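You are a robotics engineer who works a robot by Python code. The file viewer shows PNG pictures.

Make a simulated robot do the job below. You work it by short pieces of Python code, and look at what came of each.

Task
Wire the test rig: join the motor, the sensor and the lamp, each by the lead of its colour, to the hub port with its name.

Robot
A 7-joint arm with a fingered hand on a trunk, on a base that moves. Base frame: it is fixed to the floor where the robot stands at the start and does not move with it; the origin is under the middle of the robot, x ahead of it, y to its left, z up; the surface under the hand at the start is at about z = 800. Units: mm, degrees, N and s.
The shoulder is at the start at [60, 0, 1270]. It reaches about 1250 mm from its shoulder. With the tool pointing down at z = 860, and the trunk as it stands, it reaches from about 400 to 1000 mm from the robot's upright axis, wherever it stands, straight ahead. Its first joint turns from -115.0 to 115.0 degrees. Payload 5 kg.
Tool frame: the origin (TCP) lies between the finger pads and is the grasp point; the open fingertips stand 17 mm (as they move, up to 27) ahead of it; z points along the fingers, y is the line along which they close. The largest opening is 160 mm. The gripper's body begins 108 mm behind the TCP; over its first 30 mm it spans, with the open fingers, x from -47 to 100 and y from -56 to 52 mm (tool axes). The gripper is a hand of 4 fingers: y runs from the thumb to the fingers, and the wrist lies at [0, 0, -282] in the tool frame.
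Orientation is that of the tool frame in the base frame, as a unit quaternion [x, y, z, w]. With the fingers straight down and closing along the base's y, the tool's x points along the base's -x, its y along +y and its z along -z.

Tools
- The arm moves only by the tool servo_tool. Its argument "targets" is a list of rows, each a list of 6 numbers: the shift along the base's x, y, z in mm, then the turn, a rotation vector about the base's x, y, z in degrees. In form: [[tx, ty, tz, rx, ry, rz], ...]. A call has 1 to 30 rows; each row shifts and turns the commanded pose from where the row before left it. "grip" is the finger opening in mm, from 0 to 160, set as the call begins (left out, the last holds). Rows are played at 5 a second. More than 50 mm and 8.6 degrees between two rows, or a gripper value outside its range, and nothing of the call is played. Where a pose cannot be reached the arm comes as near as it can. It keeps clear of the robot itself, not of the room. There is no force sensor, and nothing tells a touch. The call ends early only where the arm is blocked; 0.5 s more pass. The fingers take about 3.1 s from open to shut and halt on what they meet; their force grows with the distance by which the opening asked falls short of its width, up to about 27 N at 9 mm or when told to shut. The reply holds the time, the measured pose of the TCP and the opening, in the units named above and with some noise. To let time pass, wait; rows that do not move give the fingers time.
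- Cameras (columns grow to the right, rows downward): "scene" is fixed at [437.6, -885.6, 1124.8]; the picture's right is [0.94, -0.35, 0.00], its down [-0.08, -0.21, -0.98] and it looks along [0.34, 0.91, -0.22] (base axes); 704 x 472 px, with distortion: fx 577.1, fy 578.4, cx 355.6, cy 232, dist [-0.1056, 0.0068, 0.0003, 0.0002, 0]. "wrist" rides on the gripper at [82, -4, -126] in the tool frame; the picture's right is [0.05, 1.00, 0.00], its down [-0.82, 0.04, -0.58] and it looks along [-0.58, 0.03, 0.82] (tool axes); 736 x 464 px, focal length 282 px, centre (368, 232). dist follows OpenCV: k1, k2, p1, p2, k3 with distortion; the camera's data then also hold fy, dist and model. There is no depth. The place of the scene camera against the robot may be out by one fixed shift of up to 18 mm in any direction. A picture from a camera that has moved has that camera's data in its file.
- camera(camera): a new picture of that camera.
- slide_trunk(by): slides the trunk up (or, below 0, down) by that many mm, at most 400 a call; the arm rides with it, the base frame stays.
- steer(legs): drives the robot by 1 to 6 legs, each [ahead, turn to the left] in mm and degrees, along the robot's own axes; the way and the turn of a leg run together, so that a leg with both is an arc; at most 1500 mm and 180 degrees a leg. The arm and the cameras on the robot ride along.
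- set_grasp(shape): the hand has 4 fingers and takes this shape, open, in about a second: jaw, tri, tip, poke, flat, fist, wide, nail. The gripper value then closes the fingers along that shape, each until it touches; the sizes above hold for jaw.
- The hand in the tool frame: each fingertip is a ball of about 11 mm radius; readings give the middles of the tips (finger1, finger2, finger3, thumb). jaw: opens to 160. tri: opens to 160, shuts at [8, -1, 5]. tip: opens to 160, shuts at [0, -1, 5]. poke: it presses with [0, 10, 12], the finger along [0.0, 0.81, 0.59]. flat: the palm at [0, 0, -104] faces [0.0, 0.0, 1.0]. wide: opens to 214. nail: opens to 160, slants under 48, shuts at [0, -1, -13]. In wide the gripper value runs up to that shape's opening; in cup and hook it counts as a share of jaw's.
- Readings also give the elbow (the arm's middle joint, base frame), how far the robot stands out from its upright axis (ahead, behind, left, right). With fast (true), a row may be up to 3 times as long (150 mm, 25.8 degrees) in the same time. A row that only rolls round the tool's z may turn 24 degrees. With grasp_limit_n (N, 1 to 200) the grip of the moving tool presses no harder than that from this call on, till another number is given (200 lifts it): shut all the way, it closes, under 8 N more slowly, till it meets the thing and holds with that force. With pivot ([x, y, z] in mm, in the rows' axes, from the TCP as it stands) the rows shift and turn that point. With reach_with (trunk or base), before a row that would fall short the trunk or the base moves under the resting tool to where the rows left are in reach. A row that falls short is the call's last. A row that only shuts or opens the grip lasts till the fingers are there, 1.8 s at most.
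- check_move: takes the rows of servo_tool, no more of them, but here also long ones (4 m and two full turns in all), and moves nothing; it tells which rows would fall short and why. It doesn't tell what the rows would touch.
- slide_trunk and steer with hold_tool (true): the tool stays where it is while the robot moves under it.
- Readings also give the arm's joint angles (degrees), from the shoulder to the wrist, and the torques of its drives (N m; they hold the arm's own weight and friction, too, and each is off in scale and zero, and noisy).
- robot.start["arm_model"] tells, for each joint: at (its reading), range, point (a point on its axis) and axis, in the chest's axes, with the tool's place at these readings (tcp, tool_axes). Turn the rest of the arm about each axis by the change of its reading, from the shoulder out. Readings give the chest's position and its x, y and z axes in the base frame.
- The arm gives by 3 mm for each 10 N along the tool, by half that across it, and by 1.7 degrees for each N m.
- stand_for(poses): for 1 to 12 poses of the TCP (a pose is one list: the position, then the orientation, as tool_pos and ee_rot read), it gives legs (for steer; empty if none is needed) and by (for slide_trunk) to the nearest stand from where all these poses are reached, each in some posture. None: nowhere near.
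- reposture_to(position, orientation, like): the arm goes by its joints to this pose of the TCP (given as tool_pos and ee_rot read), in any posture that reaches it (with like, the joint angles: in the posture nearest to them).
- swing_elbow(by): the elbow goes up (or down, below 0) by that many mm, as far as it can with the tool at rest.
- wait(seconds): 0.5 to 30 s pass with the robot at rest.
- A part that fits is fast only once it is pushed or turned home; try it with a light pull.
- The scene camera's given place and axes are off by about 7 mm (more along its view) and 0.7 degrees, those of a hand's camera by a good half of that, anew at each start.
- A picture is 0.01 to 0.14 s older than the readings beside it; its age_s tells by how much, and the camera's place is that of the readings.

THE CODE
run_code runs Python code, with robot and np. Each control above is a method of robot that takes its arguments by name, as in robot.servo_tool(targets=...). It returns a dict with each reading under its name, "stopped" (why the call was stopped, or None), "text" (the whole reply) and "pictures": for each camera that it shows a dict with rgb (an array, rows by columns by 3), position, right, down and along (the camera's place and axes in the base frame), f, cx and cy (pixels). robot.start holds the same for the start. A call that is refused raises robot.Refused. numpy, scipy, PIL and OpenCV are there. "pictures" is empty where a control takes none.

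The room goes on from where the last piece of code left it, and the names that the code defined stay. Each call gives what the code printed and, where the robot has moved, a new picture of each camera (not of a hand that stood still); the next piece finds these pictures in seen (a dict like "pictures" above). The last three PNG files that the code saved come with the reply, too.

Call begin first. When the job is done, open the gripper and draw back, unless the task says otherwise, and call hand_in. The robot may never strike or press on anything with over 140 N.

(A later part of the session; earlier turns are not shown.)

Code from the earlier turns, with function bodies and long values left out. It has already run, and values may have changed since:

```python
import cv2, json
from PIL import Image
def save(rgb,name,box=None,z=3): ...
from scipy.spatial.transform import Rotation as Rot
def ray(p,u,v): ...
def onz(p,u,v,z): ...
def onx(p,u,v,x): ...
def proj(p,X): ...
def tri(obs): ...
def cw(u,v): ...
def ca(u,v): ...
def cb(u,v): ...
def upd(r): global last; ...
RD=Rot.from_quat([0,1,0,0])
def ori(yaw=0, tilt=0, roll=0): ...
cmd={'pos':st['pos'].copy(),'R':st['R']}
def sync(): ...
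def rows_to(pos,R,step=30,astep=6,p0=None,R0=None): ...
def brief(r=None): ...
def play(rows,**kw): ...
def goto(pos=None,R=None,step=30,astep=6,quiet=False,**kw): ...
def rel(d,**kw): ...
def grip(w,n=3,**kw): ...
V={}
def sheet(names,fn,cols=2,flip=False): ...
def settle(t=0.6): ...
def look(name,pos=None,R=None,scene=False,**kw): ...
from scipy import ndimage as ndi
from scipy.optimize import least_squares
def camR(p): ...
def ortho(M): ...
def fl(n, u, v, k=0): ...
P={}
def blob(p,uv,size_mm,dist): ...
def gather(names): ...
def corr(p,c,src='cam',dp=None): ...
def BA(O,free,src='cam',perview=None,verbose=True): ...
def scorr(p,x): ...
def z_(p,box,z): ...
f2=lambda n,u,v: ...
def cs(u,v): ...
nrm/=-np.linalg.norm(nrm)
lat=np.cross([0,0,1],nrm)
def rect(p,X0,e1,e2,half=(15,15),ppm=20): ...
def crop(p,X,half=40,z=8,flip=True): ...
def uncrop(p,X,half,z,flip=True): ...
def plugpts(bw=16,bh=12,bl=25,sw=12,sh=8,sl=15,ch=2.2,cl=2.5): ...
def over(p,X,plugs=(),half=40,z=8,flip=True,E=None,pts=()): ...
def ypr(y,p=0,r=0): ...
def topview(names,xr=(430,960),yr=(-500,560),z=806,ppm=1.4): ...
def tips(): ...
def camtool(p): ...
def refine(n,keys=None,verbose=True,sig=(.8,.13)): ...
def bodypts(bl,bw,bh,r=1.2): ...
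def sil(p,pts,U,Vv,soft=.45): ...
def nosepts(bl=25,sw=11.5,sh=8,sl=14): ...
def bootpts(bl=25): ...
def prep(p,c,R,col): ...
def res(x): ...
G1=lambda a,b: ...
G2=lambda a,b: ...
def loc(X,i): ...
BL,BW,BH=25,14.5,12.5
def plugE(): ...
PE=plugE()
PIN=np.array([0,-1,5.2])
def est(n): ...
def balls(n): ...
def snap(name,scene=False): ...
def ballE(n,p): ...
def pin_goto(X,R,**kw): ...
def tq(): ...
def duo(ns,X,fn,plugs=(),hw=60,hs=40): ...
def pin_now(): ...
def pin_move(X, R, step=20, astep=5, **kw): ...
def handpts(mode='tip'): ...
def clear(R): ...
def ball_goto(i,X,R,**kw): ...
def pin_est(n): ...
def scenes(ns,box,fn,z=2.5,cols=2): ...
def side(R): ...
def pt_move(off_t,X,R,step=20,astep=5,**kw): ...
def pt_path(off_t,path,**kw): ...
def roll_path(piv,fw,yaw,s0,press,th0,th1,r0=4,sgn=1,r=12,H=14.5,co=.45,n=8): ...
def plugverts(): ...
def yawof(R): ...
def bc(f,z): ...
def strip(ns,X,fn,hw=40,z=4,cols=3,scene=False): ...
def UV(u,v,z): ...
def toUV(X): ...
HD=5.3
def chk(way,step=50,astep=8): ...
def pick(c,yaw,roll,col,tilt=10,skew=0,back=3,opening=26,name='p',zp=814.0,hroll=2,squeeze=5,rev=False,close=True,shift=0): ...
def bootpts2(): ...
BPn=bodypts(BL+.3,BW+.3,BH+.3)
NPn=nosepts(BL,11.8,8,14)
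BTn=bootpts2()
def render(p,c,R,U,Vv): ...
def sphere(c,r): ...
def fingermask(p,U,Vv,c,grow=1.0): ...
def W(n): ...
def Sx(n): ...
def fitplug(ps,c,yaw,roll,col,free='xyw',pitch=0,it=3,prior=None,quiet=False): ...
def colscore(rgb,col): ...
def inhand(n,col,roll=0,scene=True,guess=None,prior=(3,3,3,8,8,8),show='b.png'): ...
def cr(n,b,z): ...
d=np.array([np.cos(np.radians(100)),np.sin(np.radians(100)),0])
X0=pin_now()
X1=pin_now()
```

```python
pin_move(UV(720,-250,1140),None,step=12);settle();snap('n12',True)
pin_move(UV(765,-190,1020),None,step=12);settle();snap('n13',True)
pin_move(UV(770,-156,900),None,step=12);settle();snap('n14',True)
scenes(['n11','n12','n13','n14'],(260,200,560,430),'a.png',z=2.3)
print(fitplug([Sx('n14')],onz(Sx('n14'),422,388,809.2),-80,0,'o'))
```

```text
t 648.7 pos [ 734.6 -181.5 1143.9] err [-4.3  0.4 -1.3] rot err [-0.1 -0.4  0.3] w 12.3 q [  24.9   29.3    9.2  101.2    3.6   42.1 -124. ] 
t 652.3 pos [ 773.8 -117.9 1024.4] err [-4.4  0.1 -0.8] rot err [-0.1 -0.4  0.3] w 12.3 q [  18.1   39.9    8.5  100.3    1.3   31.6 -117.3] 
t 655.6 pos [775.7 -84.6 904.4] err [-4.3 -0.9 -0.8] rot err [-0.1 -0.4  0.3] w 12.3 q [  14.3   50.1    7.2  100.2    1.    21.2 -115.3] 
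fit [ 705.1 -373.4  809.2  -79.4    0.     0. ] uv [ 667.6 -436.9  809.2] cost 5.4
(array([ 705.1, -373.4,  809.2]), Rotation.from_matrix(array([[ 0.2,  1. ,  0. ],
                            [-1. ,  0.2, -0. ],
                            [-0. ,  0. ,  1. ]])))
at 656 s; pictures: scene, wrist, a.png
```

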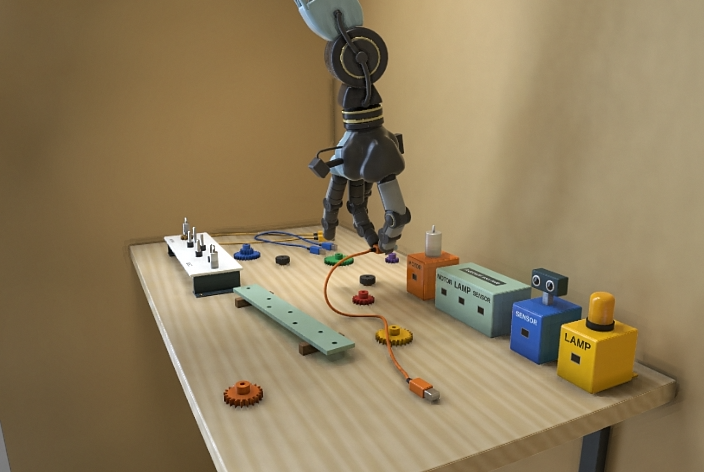

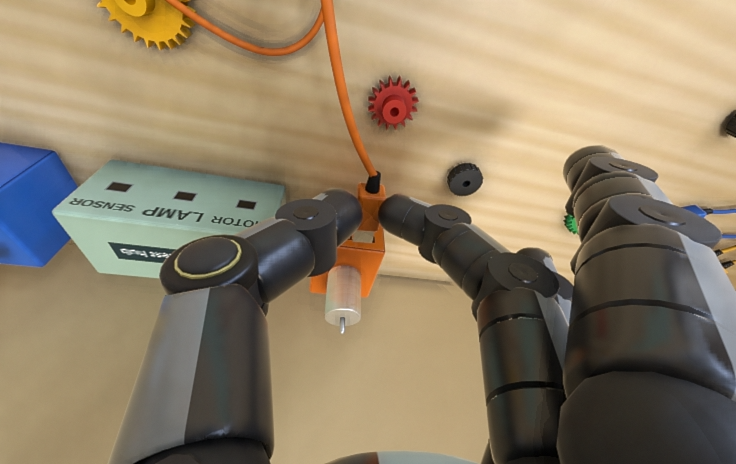

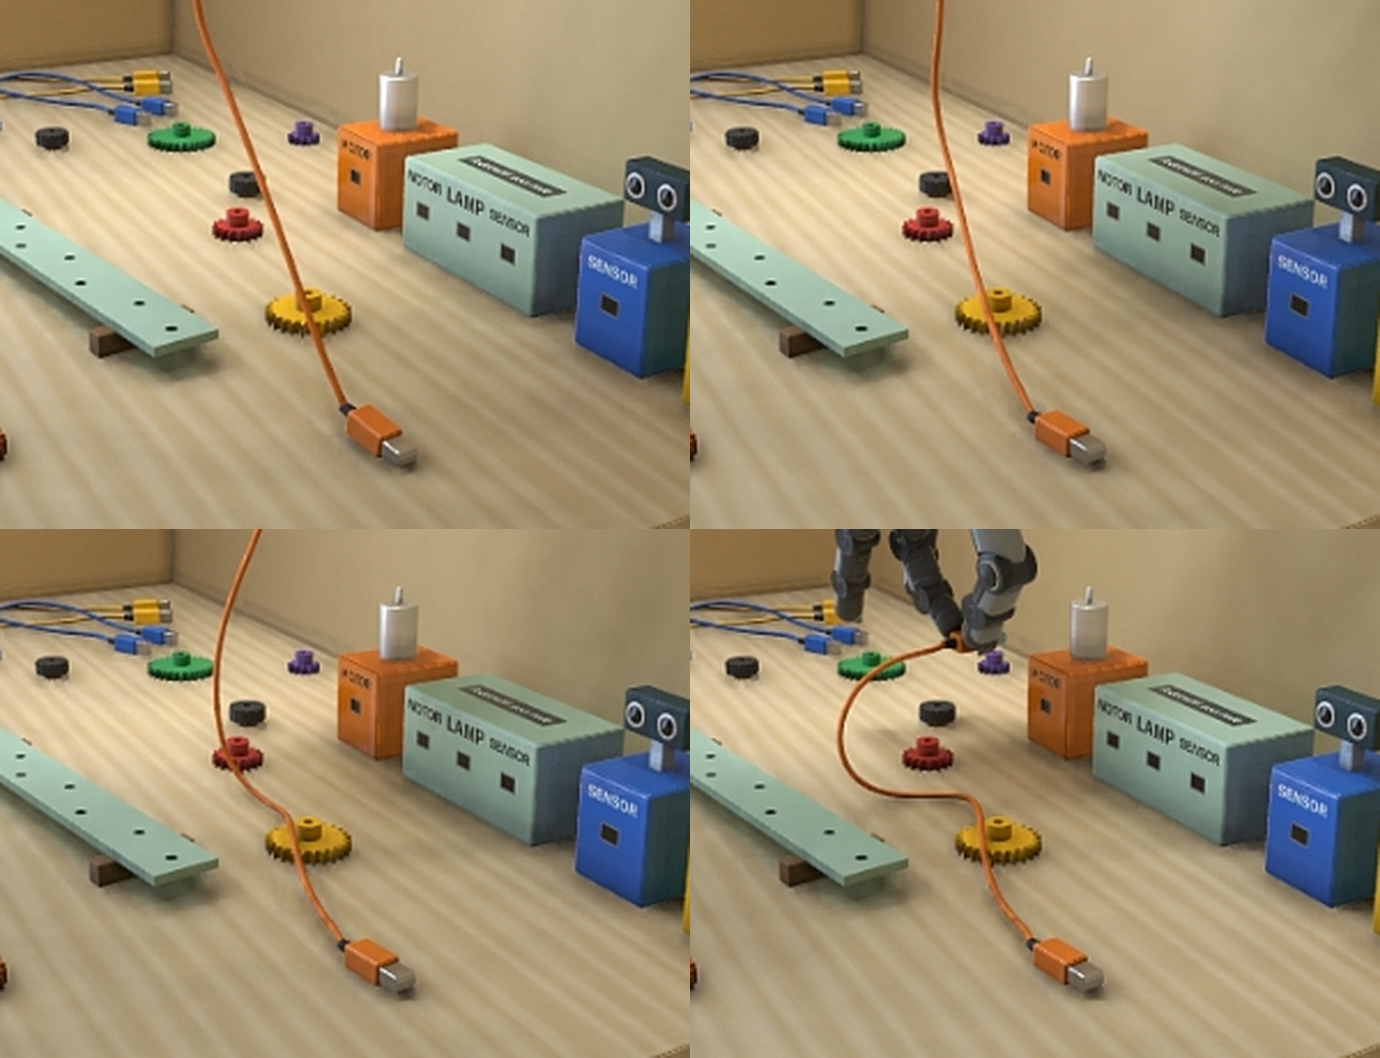

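```python
print(BPn)
pin_move(UV(778,-156,860),None,step=8)
pin_move(UV(780,-156,845),None,step=4);settle(1);snap('m0',True);refine('m0')
duo(['n14','m0'],None,'a.png',hw=60,hs=30)
```

```text
[[-12.1  -6.9  -5.9]
 [-12.3  -7.   -5.2]
 [-12.1  -6.9  -4.5]
 [-12.3  -6.2  -6. ]
 [-12.7  -6.2  -5.2]
 [-12.3  -6.2  -4.4]
 [-12.1  -5.5  -5.9]
 [-12.3  -5.4  -5.2]
 [-12.1  -5.5  -4.5]
 [-11.5  -7.   -6. ]
 [-11.5  -7.4  -5.2]
 [-11.5  -7.   -4.4]
 [-11.5  -6.2  -6.4]
 [-11.5  -6.2  -4. ]
 [-11.5  -5.4  -6. ]
 [-11.5  -5.   -5.2]
 [-11.5  -5.4  -4.4]
 [-10.8  -6.9  -5.9]
 [-10.6  -7.   -5.2]
 [-10.8  -6.9  -4.5]
 [-10.6  -6.2  -6. ]
 [-10.3  -6.2  -5.2]
 [-10.6  -6.2  -4.4]
 [-10.8  -5.5  -5.9]
 [-10.6  -5.4  -5.2]
 [-10.8  -5.5  -4.5]
 [-12.1  -6.9   4.5]
 [-12.3  -7.    5.2]
 [-12.1  -6.9   5.9]
 [-12.3  -6.2   4.4]
 [-12.7  -6.2   5.2]
 [-12.3  -6.2   6. ]
 [-12.1  -5.5   4.5]
 [-12.3  -5.4   5.2]
 [-12.1  -5.5   5.9]
 [-11.5  -7.    4.4]
 [-11.5  -7.4   5.2]
 [-11.5  -7.    6. ]
 [-11.5  -6.2   4. ]
 [-11.5  -6.2   6.4]
 [-11.5  -5.4   4.4]
 [-11.5  -5.    5.2]
 [-11.5  -5.4   6. ]
 [-10.8  -6.9   4.5]
 [-10.6  -7.    5.2]
 [-10.8  -6.9   5.9]
 [-10.6  -6.2   4.4]
 [-10.3  -6.2   5.2]
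 [-10.6  -6.2   6. ]
 [-10.8  -5.5   4.5]
 [-10.6  -5.4   5.2]
 [-10.8  -5.5   5.9]
 [-12.1   5.5  -5.9]
 [-12.3   5.4  -5.2]
 [-12.1   5.5  -4.5]
 [-12.3   6.2  -6. ]
 [-12.7   6.2  -5.2]
 [-12.3   6.2  -4.4]
 [-12.1   6.9  -5.9]
 [-12.3   7.   -5.2]
 [-12.1   6.9  -4.5]
 [-11.5   5.4  -6. ]
 [-11.5   5.   -5.2]
 [-11.5   5.4  -4.4]
 [-11.5   6.2  -6.4]
 [-11.5   6.2  -4. ]
 [-11.5   7.   -6. ]
 [-11.5   7.4  -5.2]
 [-11.5   7.   -4.4]
 [-10.8   5.5  -5.9]
 [-10.6   5.4  -5.2]
 [-10.8   5.5  -4.5]
 [-10.6   6.2  -6. ]
 [-10.3   6.2  -5.2]
 [-10.6   6.2  -4.4]
 [-10.8   6.9  -5.9]
 [-10.6   7.   -5.2]
 [-10.8   6.9  -4.5]
 [-12.1   5.5   4.5]
 [-12.3   5.4   5.2]
 [-12.1   5.5   5.9]
 [-12.3   6.2   4.4]
 [-12.7   6.2   5.2]
 [-12.3   6.2   6. ]
 [-12.1   6.9   4.5]
 [-12.3   7.    5.2]
 [-12.1   6.9   5.9]
 [-11.5   5.4   4.4]
 [-11.5   5.    5.2]
 [-11.5   5.4   6. ]
 [-11.5   6.2   4. ]
 [-11.5   6.2   6.4]
 [-11.5   7.    4.4]
 [-11.5   7.4   5.2]
 [-11.5   7.    6. ]
 [-10.8   5.5   4.5]
 [-10.6   5.4   5.2]
 [-10.8   5.5   5.9]
 [-10.6   6.2   4.4]
 [-10.3   6.2   5.2]
 [-10.6   6.2   6. ]
 [-10.8   6.9   4.5]
 [-10.6   7.    5.2]
 [-10.8   6.9   5.9]
 [ 10.8  -6.9  -5.9]
 [ 10.6  -7.   -5.2]
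 [ 10.8  -6.9  -4.5]
 [ 10.6  -6.2  -6. ]
 [ 10.3  -6.2  -5.2]
 [ 10.6  -6.2  -4.4]
 [ 10.8  -5.5  -5.9]
 [ 10.6  -5.4  -5.2]
 [ 10.8  -5.5  -4.5]
 [ 11.5  -7.   -6. ]
 [ 11.5  -7.4  -5.2]
 [ 11.5  -7.   -4.4]
 [ 11.5  -6.2  -6.4]
 [ 11.5  -6.2  -4. ]
 [ 11.5  -5.4  -6. ]
 [ 11.5  -5.   -5.2]
 [ 11.5  -5.4  -4.4]
 [ 12.1  -6.9  -5.9]
 [ 12.3  -7.   -5.2]
 [ 12.1  -6.9  -4.5]
 [ 12.3  -6.2  -6. ]
 [ 12.7  -6.2  -5.2]
 [ 12.3  -6.2  -4.4]
 [ 12.1  -5.5  -5.9]
 [ 12.3  -5.4  -5.2]
 [ 12.1  -5.5  -4.5]
 [ 10.8  -6.9   4.5]
 [ 10.6  -7.    5.2]
 [ 10.8  -6.9   5.9]
 [ 10.6  -6.2   4.4]
 [ 10.3  -6.2   5.2]
 [ 10.6  -6.2   6. ]
 [ 10.8  -5.5   4.5]
 [ 10.6  -5.4   5.2]
 [ 10.8  -5.5   5.9]
 [ 11.5  -7.    4.4]
 [ 11.5  -7.4   5.2]
 [ 11.5  -7.    6. ]
 [ 11.5  -6.2   4. ]
 [ 11.5  -6.2   6.4]
 [ 11.5  -5.4   4.4]
 [ 11.5  -5.    5.2]
 [ 11.5  -5.4   6. ]
 [ 12.1  -6.9   4.5]
 [ 12.3  -7.    5.2]
 [ 12.1  -6.9   5.9]
 [ 12.3  -6.2   4.4]
 [ 12.7  -6.2   5.2]
 [ 12.3  -6.2   6. ]
 [ 12.1  -5.5   4.5]
 [ 12.3  -5.4   5.2]
 [ 12.1  -5.5   5.9]
 [ 10.8   5.5  -5.9]
 [ 10.6   5.4  -5.2]
 [ 10.8   5.5  -4.5]
 [ 10.6   6.2  -6. ]
 [ 10.3   6.2  -5.2]
 [ 10.6   6.2  -4.4]
 [ 10.8   6.9  -5.9]
 [ 10.6   7.   -5.2]
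 [ 10.8   6.9  -4.5]
 [ 11.5   5.4  -6. ]
 [ 11.5   5.   -5.2]
 [ 11.5   5.4  -4.4]
 [ 11.5   6.2  -6.4]
 [ 11.5   6.2  -4. ]
 [ 11.5   7.   -6. ]
 [ 11.5   7.4  -5.2]
 [ 11.5   7.   -4.4]
 [ 12.1   5.5  -5.9]
 [ 12.3   5.4  -5.2]
 [ 12.1   5.5  -4.5]
 [ 12.3   6.2  -6. ]
 [ 12.7   6.2  -5.2]
 [ 12.3   6.2  -4.4]
 [ 12.1   6.9  -5.9]
 [ 12.3   7.   -5.2]
 [ 12.1   6.9  -4.5]
 [ 10.8   5.5   4.5]
 [ 10.6   5.4   5.2]
 [ 10.8   5.5   5.9]
 [ 10.6   6.2   4.4]
 [ 10.3   6.2   5.2]
 [ 10.6   6.2   6. ]
 [ 10.8   6.9   4.5]
 [ 10.6   7.    5.2]
 [ 10.8   6.9   5.9]
 [ 11.5   5.4   4.4]
 [ 11.5   5.    5.2]
 [ 11.5   5.4   6. ]
 [ 11.5   6.2   4. ]
 [ 11.5   6.2   6.4]
 [ 11.5   7.    4.4]
 [ 11.5   7.4   5.2]
 [ 11.5   7.    6. ]
 [ 12.1   5.5   4.5]
 [ 12.3   5.4   5.2]
 [ 12.1   5.5   5.9]
 [ 12.3   6.2   4.4]
 [ 12.7   6.2   5.2]
 [ 12.3   6.2   6. ]
 [ 12.1   6.9   4.5]
 [ 12.3   7.    5.2]
 [ 12.1   6.9   5.9]]
t 657.8 pos [784.8 -84.2 864.7] err [-3.2 -1.3 -0.5] rot err [-0.1 -0.4  0.3] w 12.3 q [  14.1   54.5    7.2   97.5    0.3   19.5 -115. ] 
t 659.1 pos [786.7 -83.7 848.7] err [-3.3 -1.  -1.5] rot err [-0.1 -0.4  0.3] w 12.3 q [  14.    56.1    7.1   96.8    0.    18.7 -114.8] 
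m0 ['hL', 'hS', 'M'] [0.35, 0.23, 0.04, -0.05, -0.03, 0.06] res 0.05
at 661 s; pictures: scene, wrist, a.png
```

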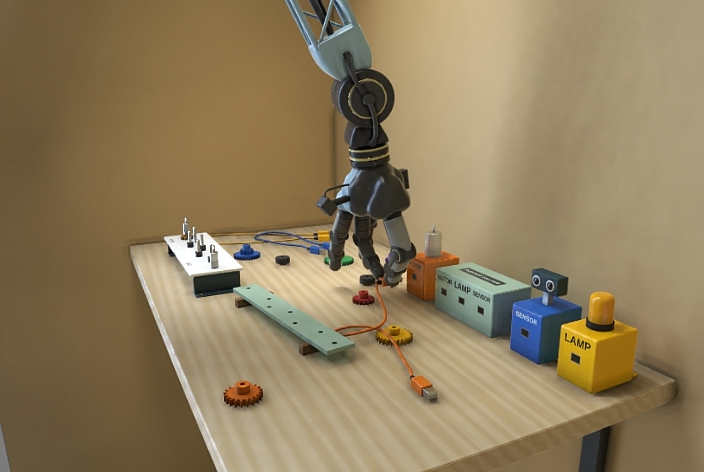

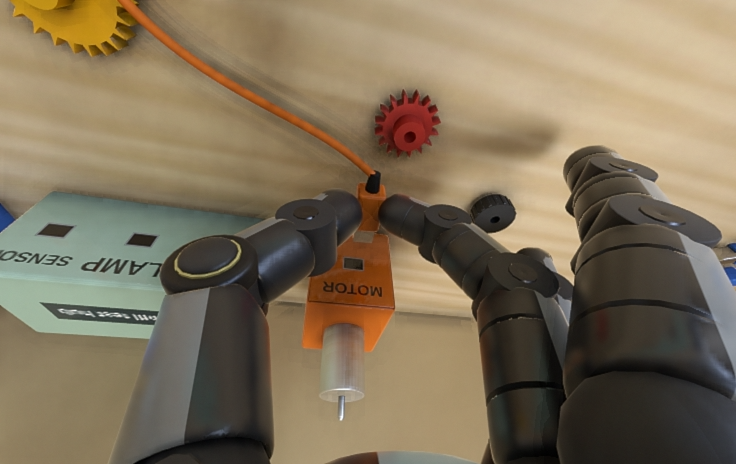

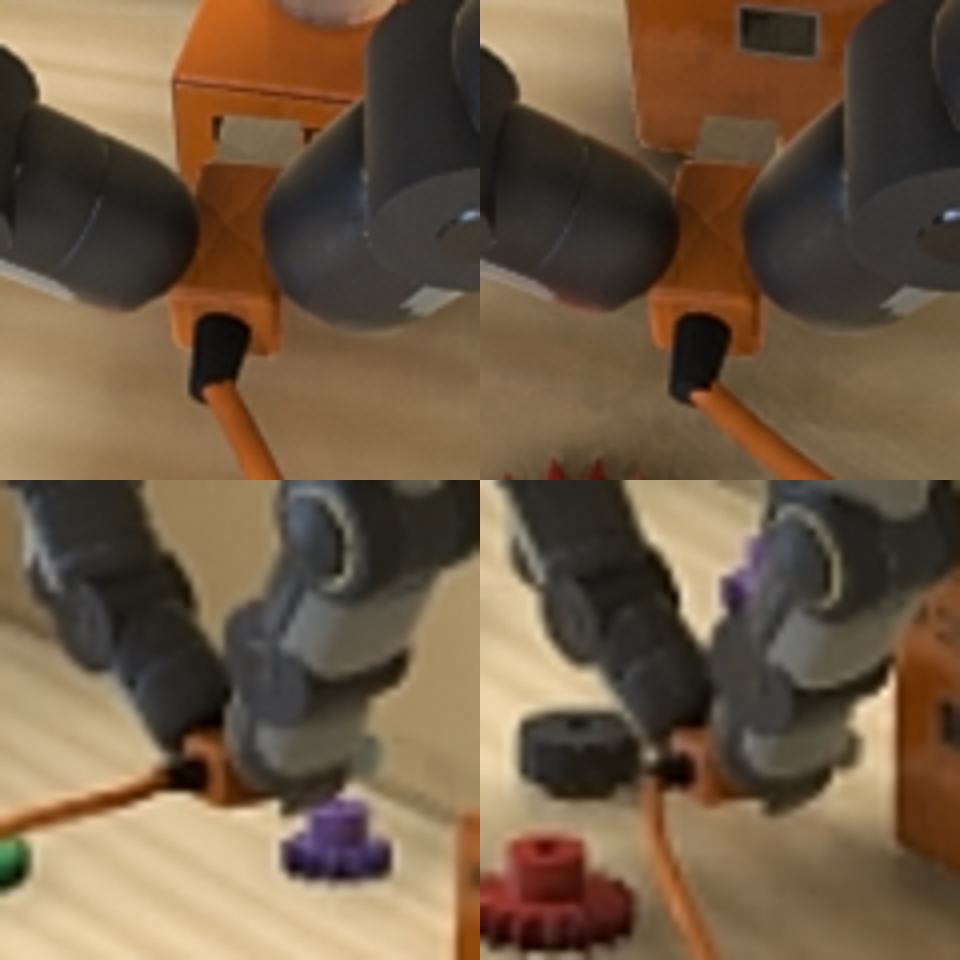

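```python
t,R=est('n0');pn=t+R.apply(PIN)
Rp=ypr(HD,0,0);c=pn+Rp.apply([4,0,-5.5])
g0=(R.inv().apply(c-t),R.inv()*Rp)
c,Rp,g=inhand('n0','o',guess=g0,show='b.png')
def grid(p,X,half=30,z=14,flip=False,step=5):
    u,v=proj(p,X);u=int(round(u));v=int(round(v))
    a=np.array(Image.fromarray(p['rgb']).crop((u-half,v-half,u+half,v+half)).resize((2*half*z,2*half*z),Image.BICUBIC))
    for k in range(-half,half):
        if (u+k)%step==0: cv2.line(a,(int((k+half+.5)*z),0),(int((k+half+.5)*z),10),(0,255,0),1);cv2.putText(a,str(u+k),(int((k+half+.5)*z)-14,24),0,.4,(0,255,0),1)
        if (v+k)%step==0: cv2.line(a,(0,int((k+half+.5)*z)),(10,int((k+half+.5)*z)),(0,255,0),1);cv2.putText(a,str(v+k),(12,int((k+half+.5)*z)+4),0,.4,(0,255,0),1)
    print('origin',u-half,v-half,'z',z)
    return a
Image.fromarray(grid(W('n0'),c,42,12)).save('a.png')
print(PE.shape,BL,NPn.min(0),NPn.max(0),BTn.min(0),BTn.max(0))
```

```text
fit [ 788.3 -268.7 1192.8    7.4   -1.2    6.2] uv [ 760.1 -340.3 1192.8] cost 25.3
hand ypr [ 14.2 -10.3   1.8] pinch in plug [-2.9  1.6  6.5]
origin 326 165 z 12
(37, 2, 3) 25 [12.5 -5.9 -4. ] [26.5  5.9  4. ] [-22.5  -3.9  -3.7] [-12.5   3.9   3.7]
at 661 s; pictures: b.png, a.png
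```

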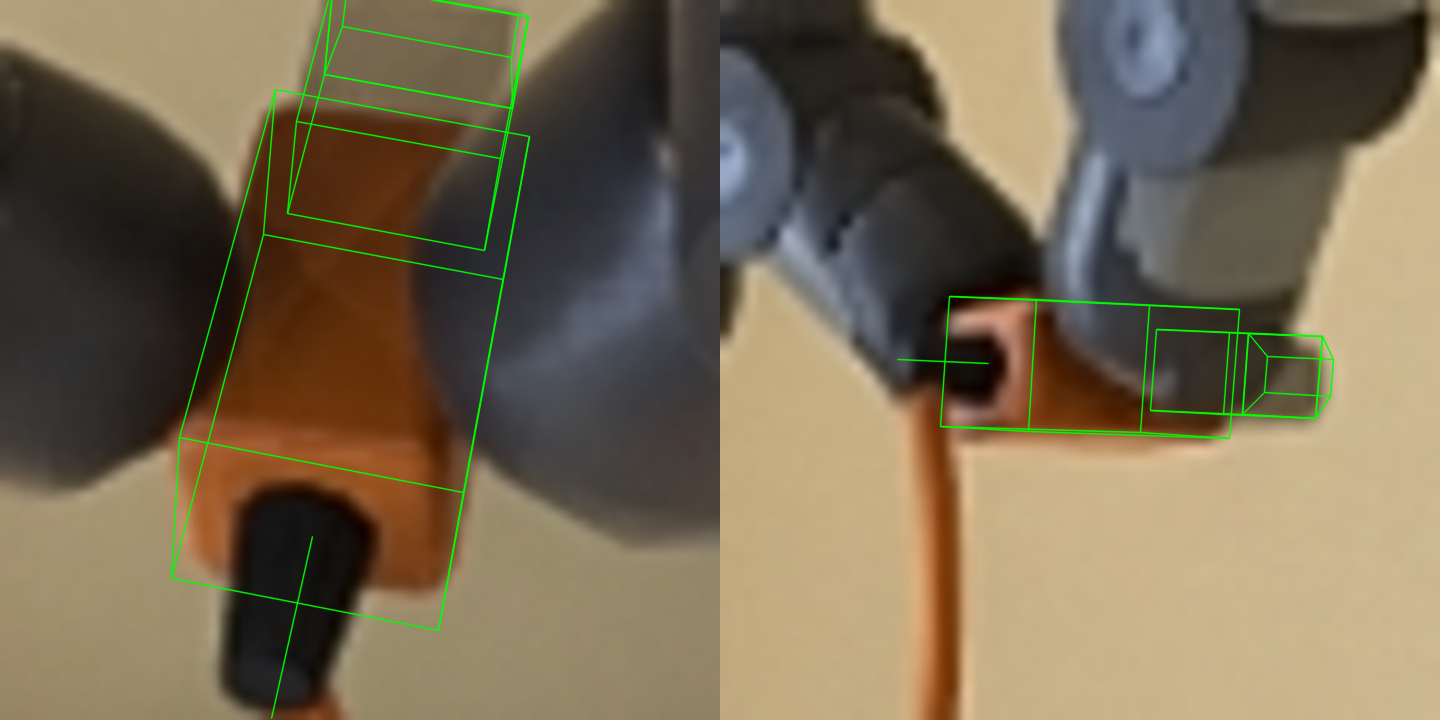

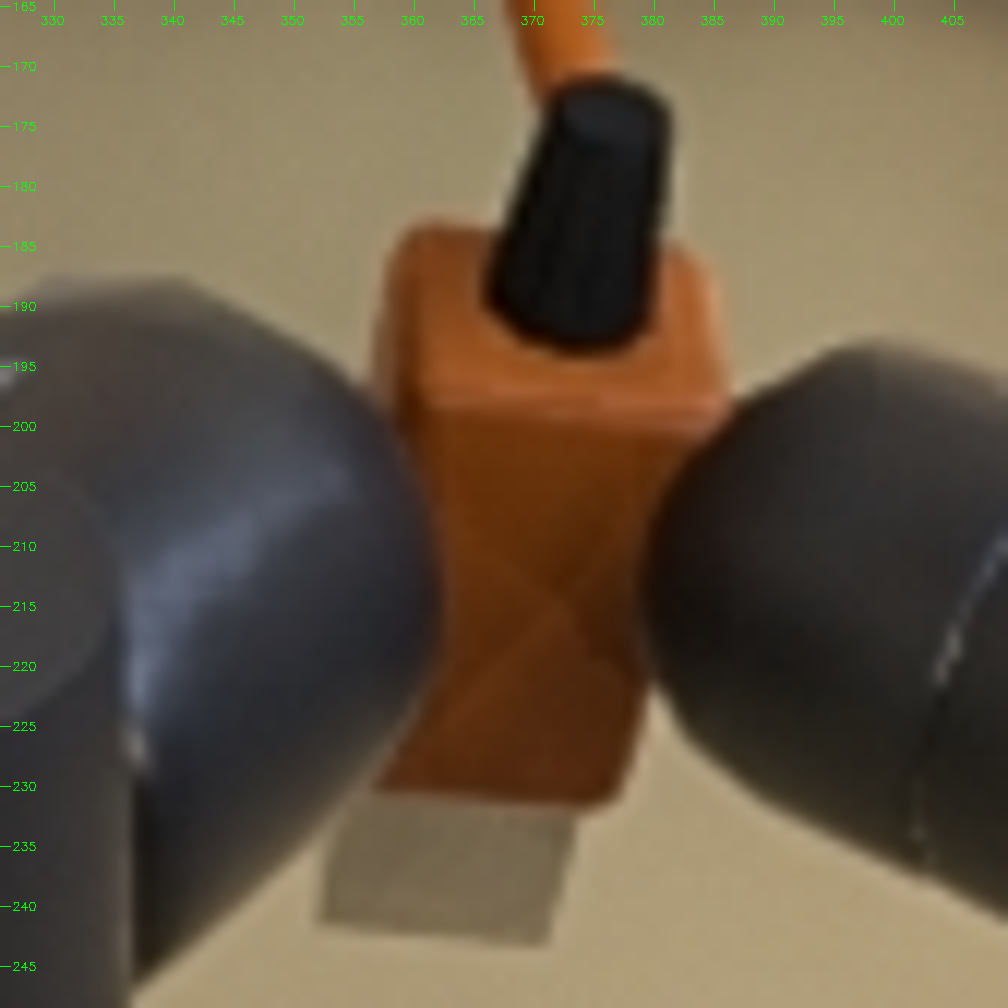

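```python
ks=[k for k in V if not k.startswith('s_')];print(ks[-32:])
for k in ks[-32:]:
    print(k,np.round(toUV(pin_est(k)),1) if 'ft' in V[k] else '')
```

```text
['poke0', 'fist14', 'fist0', 'r0', 'r1', 'r2', 'r3', 'r4', 'r5', 'p0', 'p1', 'p2', 'p3', 's1', 's2', 's3', 's4', 's5', 's6', 't0', 't1', 'n4', 'n5', 'n6', 'n7', 'n8', 'n9', 'n10', 'n11', 'n12', 'n13', 'n14']
poke0 [ 578.4 -434.5  929.6]
fist14 [ 578.4 -434.5  929.6]
fist0 [ 578.4 -434.5  929.6]
r0 [ 571.8 -482.5  830. ]
r1 [ 569.2 -475.9  831. ]
r2 [ 569.6 -467.7  830.2]
r3 [ 570.1 -463.3  829.7]
r4 [ 568.5 -459.4  825.6]
r5 [ 568.6 -457.6  824.4]
p0 [ 768.4 -478.3  836.6]
p1 [ 771.1 -478.3  817.2]
p2 [ 770.9 -477.8  816.2]
p3 [ 769.8 -475.6  833.9]
s1 [ 758.2 -369.9 1099. ]
s2 [ 757.1 -350.  1160.4]
s3 [ 757.  -339.5 1199.4]
s4 [ 777.4 -399.5  847.9]
s5 [ 549.1 -459.7 1289.8]
s6 [ 549.1 -459.7 1289.8]
t0 [ 713.  -388.2  856.9]
t1 [ 768.2 -478.3  869. ]
n4 [ 677.3 -480.9 1307. ]
n5 [ 677.3 -480.9 1307. ]
n6 [ 677.4 -480.9 1294.5]
n7 [ 674.6 -445.7 1286.7]
n8 [ 670.2 -405.2 1257.3]
n9 [ 667.6 -370.2 1223.4]
n10 [ 664.4 -330.4 1223.3]
n11 [ 662.8 -290.3 1223.2]
n12 [ 716.5 -250.6 1139.5]
n13 [ 761.4 -188.2 1020. ]
n14 [ 767.8 -156.3  900.8]
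at 661 s; pictures: none, as the robot has not moved
```

```python
def hull2(p,pts):
    q=proj(p,pts);h=cv2.convexHull(q.astype(np.float32),returnPoints=False)[:,0];q=q[h]
    e=np.roll(q,-1,0)-q;L=np.linalg.norm(e,axis=1);ok=L>1e-4;q=q[ok];e=e[ok]/L[ok,None];L=L[ok]
    nn=np.stack([e[:,1],-e[:,0]],1)
    if ((q.mean(0)-q)*nn).sum()>0: nn=-nn
    return q,e,L,nn
def sdist(p,pts,uv):
    q,e,L,nn=hull2(p,pts)
    return ((uv[:,None,:]-q[None])*nn[None]).sum(-1).max(1)
PARTS=[BPn,NPn,BTn]
def edgepts(p,c,R,rng=2.5,parts=(0,1,2),thr=10,grow=1.5,extra=None):
    img=p['rgb'].astype(np.float32);out=[]
    x=R.inv().apply(p['position']-c)[0]
    order=[2,0,1] if x<0 else [1,0,2]   # near to far
    for k in parts:
        q,e,L,nn=hull2(p,c+R.apply(PARTS[k]))
        cum=np.r_[0,np.cumsum(L)];s=np.arange(0,cum[-1],1.0);i=np.searchsorted(cum,s,side='right')-1
        pt=q[i]+e[i]*(s-cum[i])[:,None];n=nn[i];tg=e[i]
        ok=np.ones(len(pt),bool)
        for j in order[:order.index(k)]: ok&=sdist(p,c+R.apply(PARTS[j]),pt)>2.
        ok&=fingermask(p,pt[:,0],pt[:,1],c,grow)<.15
        if extra is not None: ok&=extra(pt)
        ts=np.arange(-rng-1,rng+1.01,.25)
        for a,b,g in zip(pt[ok],n[ok],tg[ok]):
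            pr=0
            for w in(-.7,0,.7):
                xy=a+ts[:,None]*b+w*g
                pr=pr+np.stack([ndi.map_coordinates(img[...,ch],[xy[:,1],xy[:,0]],order=1,mode='nearest') for ch in range(3)],1)/3
            gr=np.linalg.norm(pr[4:]-pr[:-4],axis=1);tt=ts[2:-2]
            m=np.argmax(gr*np.exp(-(tt/(2*rng))**2))
            if gr[m]<thr or m<2 or m>len(gr)-3: continue
            w=np.clip(gr[max(0,m-4):m+5]-.5*gr[m],0,None);t0=(w*tt[max(0,m-4):m+5]).sum()/w.sum()
            out.append((k,*(a+t0*b)))
    return np.array(out).reshape(-1,3)
def efit(ps,c,R,free='xyzwpr',prior=(3,3,3,6,6,6),rngs=(3,2,1.5),parts=(0,1,2),show=None,quiet=False,extra=None):
    x=np.r_[c,R.as_euler('ZYX',degrees=True)];x0=x.copy();idx=['xyzwpr'.index(k) for k in free]
    for rng in rngs:
        E=[edgepts(p,x[:3],ypr(*x[3:]),rng if p['f']<400 else max(1.2,rng*.6),parts,extra=extra if p['f']<400 else None) for p in ps]
        def res(d):
            y=x.copy();y[idx]+=d;R_=ypr(*y[3:]);r=[]
            for p,e in zip(ps,E):
                for k in parts:
                    m=e[:,0]==k
                    if m.any(): r.append(sdist(p,y[:3]+R_.apply(PARTS[k]),e[m,1:])/(.5 if k<2 else 1.))
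            r.append((y-x0)/np.array(prior));return np.concatenate(r)
        o=least_squares(res,np.zeros(len(idx)),loss='cauchy',f_scale=1.,jac='3-point',diff_step=None);x[idx]+=o.x
    c,R=x[:3],ypr(*x[3:])
    if not quiet: print('efit uv',np.round(toUV(c),2).tolist(),'ypr',np.round(x[3:],1).tolist(),'n',[len(e) for e in E],'med',round(float(np.median(np.abs(o.fun))*.5),2))
    if show:
        ims=[]
        for p,e in zip(ps,E):
            half=42 if p['f']<400 else 28;z=840//(2*half)
            u,v=np.round(proj(p,c)).astype(int)
            a=np.array(Image.fromarray(p['rgb']).crop((u-half,v-half,u+half,v+half)).resize((2*half*z,2*half*z),Image.BICUBIC))
            for k in range(3):
                q=(hull2(p,c+R.apply(PARTS[k]))[0]-[u-half,v-half]+.5)*z;cv2.polylines(a,[np.int32(q)],True,(0,255,0),1,cv2.LINE_AA)
            for k,uu,vv in e: cv2.circle(a,(int((uu-u+half+.5)*z),int((vv-v+half+.5)*z)),2,(255,0,255),-1)
            ims.append(a[::-1,::-1] if p['f']<400 else a)
        Image.fromarray(np.hstack(ims)).save(show)
    return c,R
def tohand(n,c,Rp):
    t,R=est(n);return (R.inv().apply(c-t),R.inv()*Rp)
def fromhand(n,g):
    t,R=est(n);return t+R.apply(g[0]),R*g[1]
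refine('p2')
t,R=est('p2');hy=(R*RD.inv()).as_euler('ZYX',degrees=True);print(hy)
Rp=ypr(hy[0]-9,0,0);c=pin_est('p2')+Rp.apply([4,0,0]);c[2]=809.2
c,Rp=efit([W('p2')],c,Rp,'xyw',show='a.png');gp=tohand('p2',c,Rp);print(gp[0],Rp.inv().apply(pin_est('p2')-c))
c,Rp=fromhand('n0',gp);print(toUV(c),Rp.as_euler('ZYX',degrees=True))
c,Rp=efit([W('n0'),Sx('n0')],c,Rp,show='b.png');g1=tohand('n0',c,Rp);print(g1[0],Rp.inv().apply(pin_est('n0')-c))
```

```text
p2 ['S'] [-0.28, 0.26, -0.08, 0.01, 0.02, 0.03] res 0.02
[ 30.6 -10.3   1.5]
efit uv [774.6, -477.14, 809.2] ypr [22.9, 0.0, 0.0] n [144] med 0.12
[-2.5 -2.6 12.6] [-4.   0.9  6.9]
[ 761.  -340.3 1192.4] [6.5 0.  0.2]
efit uv [760.56, -339.98, 1192.56] ypr [7.2, -0.2, 0.9] n [150, 67] med 0.19
[-2.2 -2.2 12.5] [-3.5  0.7  6.8]
at 661 s; pictures: a.png, b.png
```

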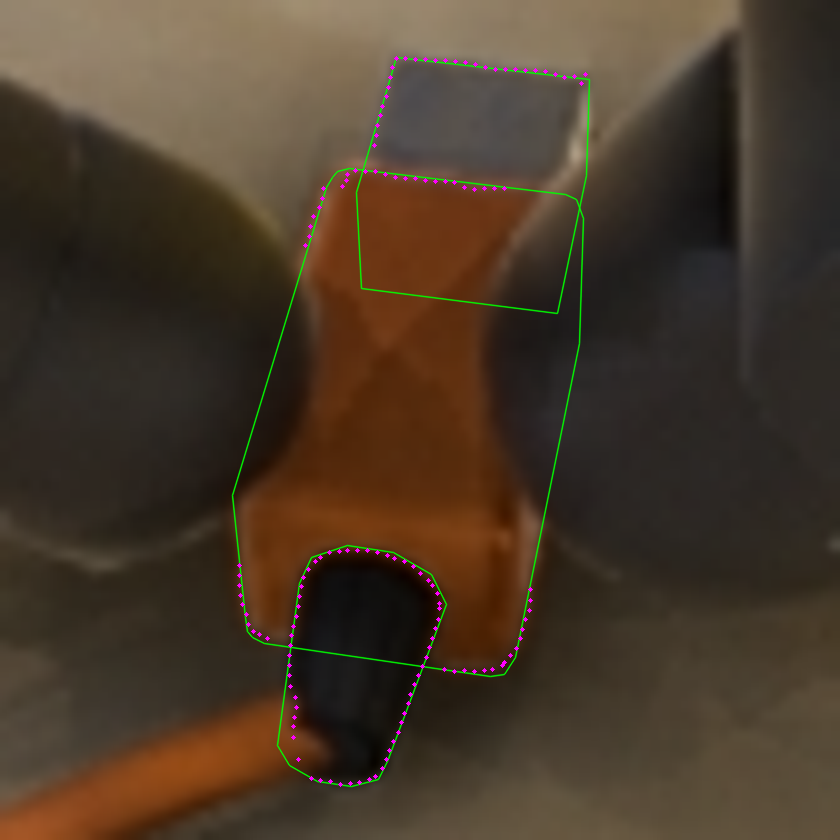

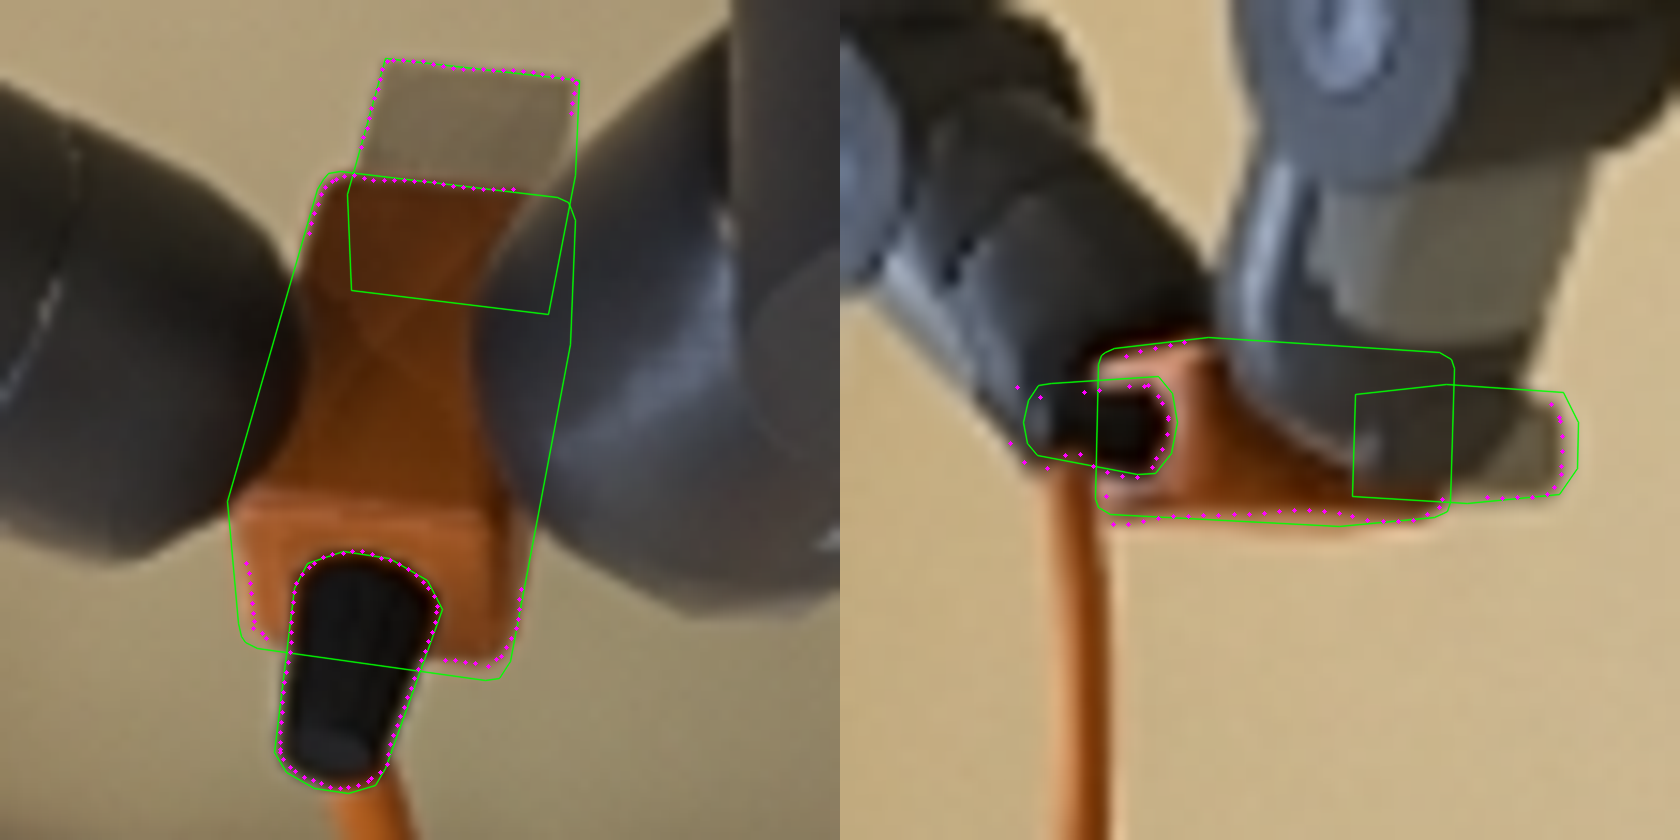

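```python
for n in ['p3','n0','n9','n11','n12','n13','n14','m0']:
    refine(n,verbose=False)
    c,Rp=fromhand(n,gp)
    c,Rp=efit([W(n)]+([Sx(n)] if 's_'+n in V else []),c,Rp*ypr(0,-3,0),prior=(2,2,2,10,10,10),rngs=(2.5,2,1.5,1.5),quiet=True,show='b.png' if n=='n13' else 'a.png')
    g=tohand(n,c,Rp);print(n,np.round(g[0],2).tolist(),np.round((gp[1].inv()*g[1]).as_euler('ZYX',degrees=True),1),np.round(g[0]+g[1].apply([26.5,0,0]),2).tolist())
print(gp[0]+gp[1].apply([26.5,0,0]))
print('nose',np.round(toUV(c+Rp.apply([26.5,0,0])),2),Rp.as_euler('ZYX',degrees=True),'port',np.round(toUV(P['M']),2).tolist())
```

```text
p3 [-2.47, -2.67, 12.59] [-0.1  0.5 -0.1] [-28.25, -6.4, 17.42]
n0 [-2.54, -2.22, 13.07] [ 0.7 -0.5  0.7] [-28.46, -5.55, 17.45]
n9 [-2.62, -2.48, 13.59] [ 1.3 -0.1 -0.7] [-28.54, -5.56, 18.18]
n11 [-2.47, -2.48, 13.43] [1.7 0.  1.9] [-28.39, -5.38, 18.08]
n12 [-2.52, -2.51, 13.55] [ 1.6 -0.1 -0.2] [-28.45, -5.47, 18.15]
n13 [-2.2, -2.55, 13.16] [ 1.5  0.  -2.6] [-28.12, -5.53, 17.81]
n14 [-2.13, -2.6, 13.13] [ 1.8 -0.3 -2. ] [-28.09, -5.47, 17.65]
m0 [-2.28, -2.49, 13.29] [ 1.9  0.  -1.8] [-28.22, -5.29, 17.93]
[-28.4  -6.3  17.2]
nose [ 807.1 -155.4  837.5] [ 8.4  0.  -1.5] port [832.17, -156.16, 837.11]
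at 661 s; pictures: b.png, a.png
```

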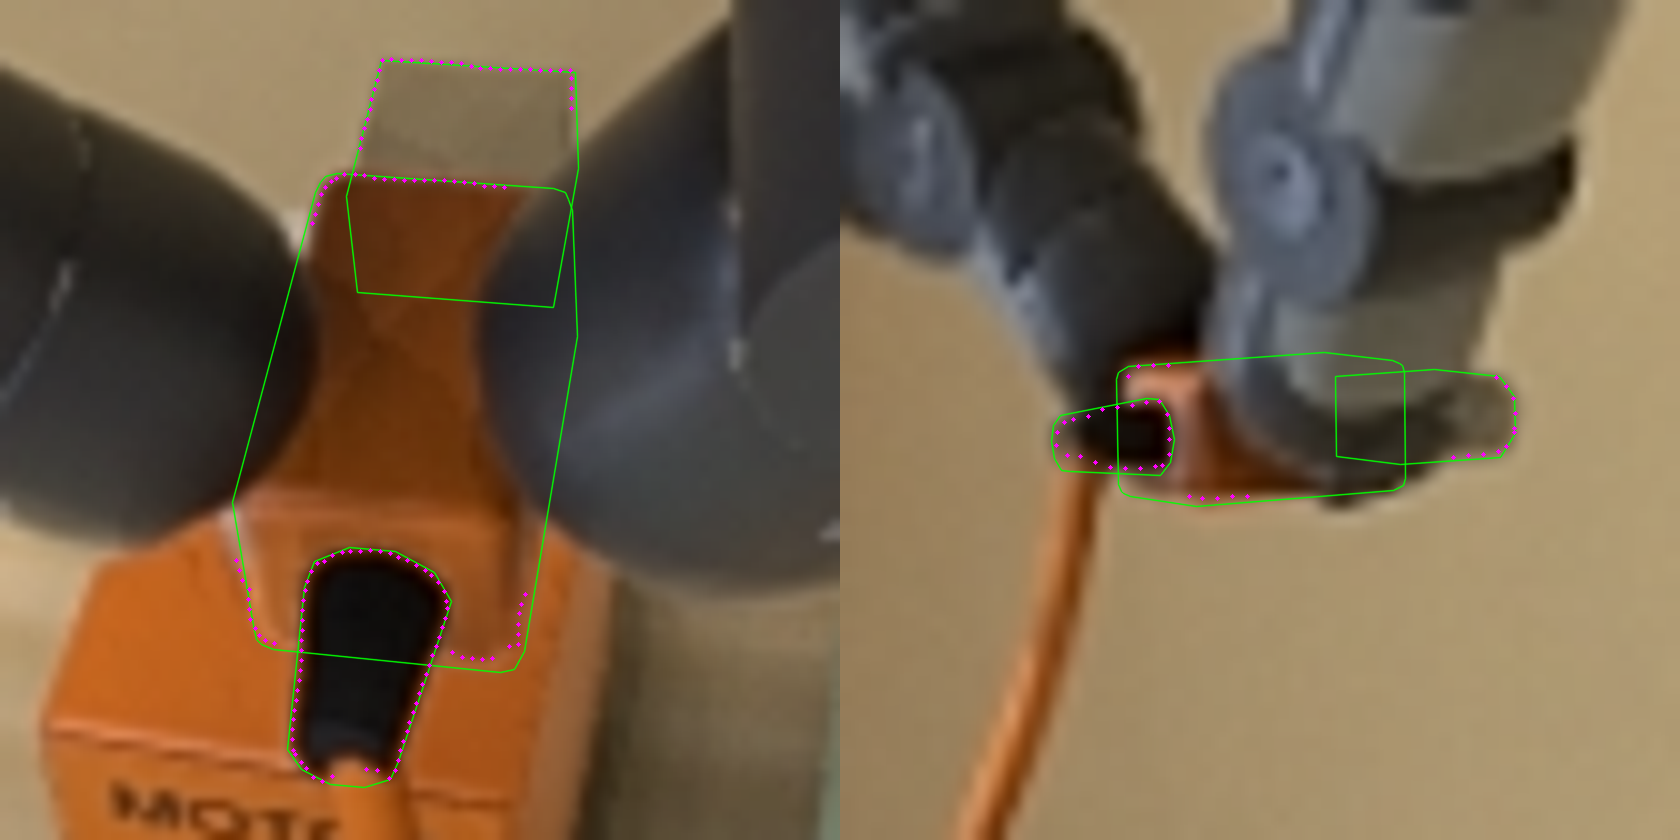

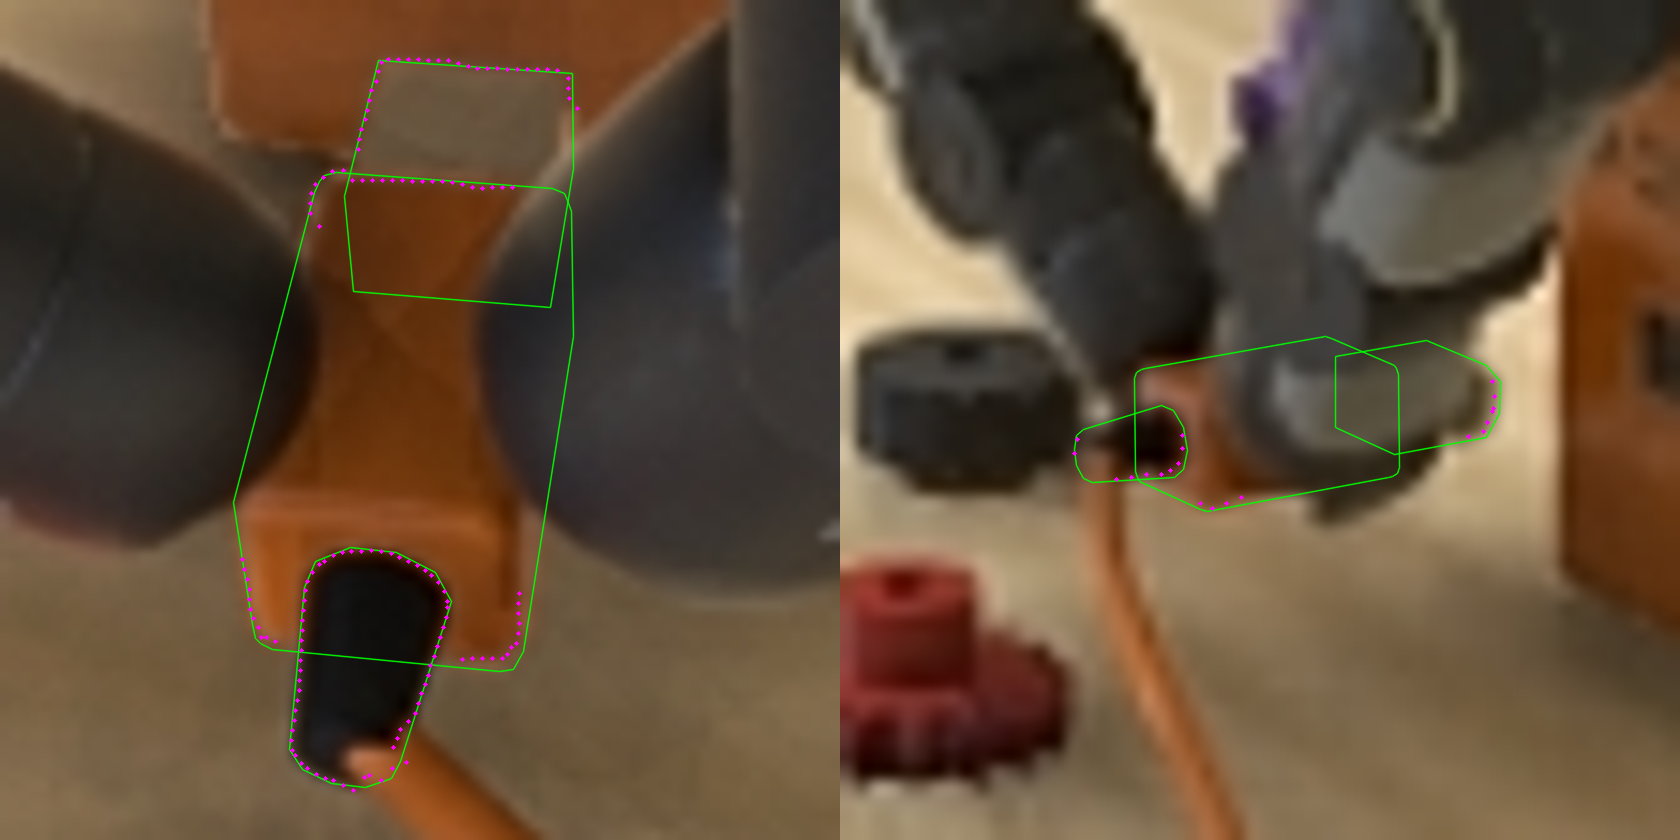

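```python
NO=np.array([26.5,0,0])
G=(np.array([-2.35,-2.52,13.3]),gp[1]*ypr(1.7,0,-1))
used=set()
def nose_state(n,g): 
    c,R=fromhand(n,g); return c+R.apply(NO),R
def report(n,port,g):
    N,R=nose_state(n,g);print(n,'nose-port',np.round(toUV(N)-toUV(P[port]),2).tolist(),'ypr',np.round(R.as_euler('ZYX',degrees=True)-[HD,0,0],1).tolist())
def aim(port,du,g,n,dyaw=0,rot=True,dv=0,dz=0,step=3,gain=1.,roll=0,pitch=0,**kw):
    N,R=nose_state(n,g);dR=ypr(HD+dyaw,pitch,roll)*R.inv() if rot else Rot.identity()
    tgt=P[port]+nrm*du+lat*dv+[0,0,dz];off=g[0]+g[1].apply(NO)
    Nc=cmd['pos']+cmd['R'].apply(off);e=tgt-N;eu=nrm*(e@nrm)
    pt_move(off,Nc+eu+(e-eu)*gain,dR*cmd['R'],step=step,astep=2,**kw)
def shot(n,port,g,excl=True,t=.8):
    settle(t);snap(n,True);refine(n,keys=[k for k in P if k not in used and not(excl and k==port)]);report(n,port,g)
report('m0','M',G)
aim('M',-16,G,'m0');shot('m1','M',G,False)
aim('M',-8,G,'m1',rot=False);shot('m2','M',G)
aim('M',-4,G,'m2',rot=False);shot('m3','M',G)
def portq(k):
    return np.array([P[k]+lat*a+[0,0,b] for a,b in[(-6.5,-4.5),(6.5,-4.5),(6.5,4.5),(-6.5,4.5)]])
def pview(ns,port,g,fn,half=36,z=8,cols=3,scene=True):
    A=[];B=[]
    for n in ns:
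        c,R=fromhand(n,g)
        A.append(over(W(n),c+R.apply([12,0,0]),(),half,z,True,pts=list(portq(port))+[c+R.apply(q) for q in([24.3,5.9,4],[24.3,-5.9,4],[-22.5,0,0])]))
        if scene: B.append(over(Sx(n),P[port]-nrm*12,(),half*2//3,z*3//2,False))
    Image.fromarray(np.vstack([np.hstack(A)]+([np.hstack(B)] if scene else []))).save(fn)
pview(['m1','m2','m3'],'M',G,'a.png')
```

```text
m0 nose-port [-24.99, 0.68, 0.42] ypr [2.9, -0.0, -0.7]
t 661.8 pos [796.5 -82.9 848.4] err [-2.4 -1.7 -1.4] rot err [-0.4 -0.4  0.2] w 12.3 q [  12.7   56.4    5.7   95.4    3.4   19.5 -114.4] 
m1 ['hL', 'hS', 'M'] [0.75, -0.1, -0.16, 0.06, -0.02, -0.04] res 0.05
m1 nose-port [-16.62, -1.05, 0.23] ypr [0.0, -0.1, -0.3]
t 663.5 pos [802.2 -82.  848.2] err [-5.2 -2.7 -1.3] rot err [-0.4 -0.3  0.2] w 12.3 q [  12.4   56.9    5.6   94.1    3.3   20.3 -114.1] 
m2 ['hL', 'hS'] [-0.1, -0.53, -0.41, 0.03, 0.04, -0.03] res 0.08
m2 nose-port [-8.71, -0.47, -0.04] ypr [0.0, -0.1, -0.3]
t 665.0 pos [808.1 -78.7 848.6] err [-3.9 -0.3 -1. ] rot err [-0.4 -0.3  0.2] w 12.3 q [  12.1   57.2    5.5   93.4    3.3   20.7 -113.9] 
m3 ['hL', 'hS'] [0.04, -0.85, 0.31, -0.02, -0.02, -0.06] res 0.06
m3 nose-port [-3.29, 0.93, -1.03] ypr [-0.0, 0.0, -0.4]
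at 666 s; pictures: scene, wrist, a.png
```

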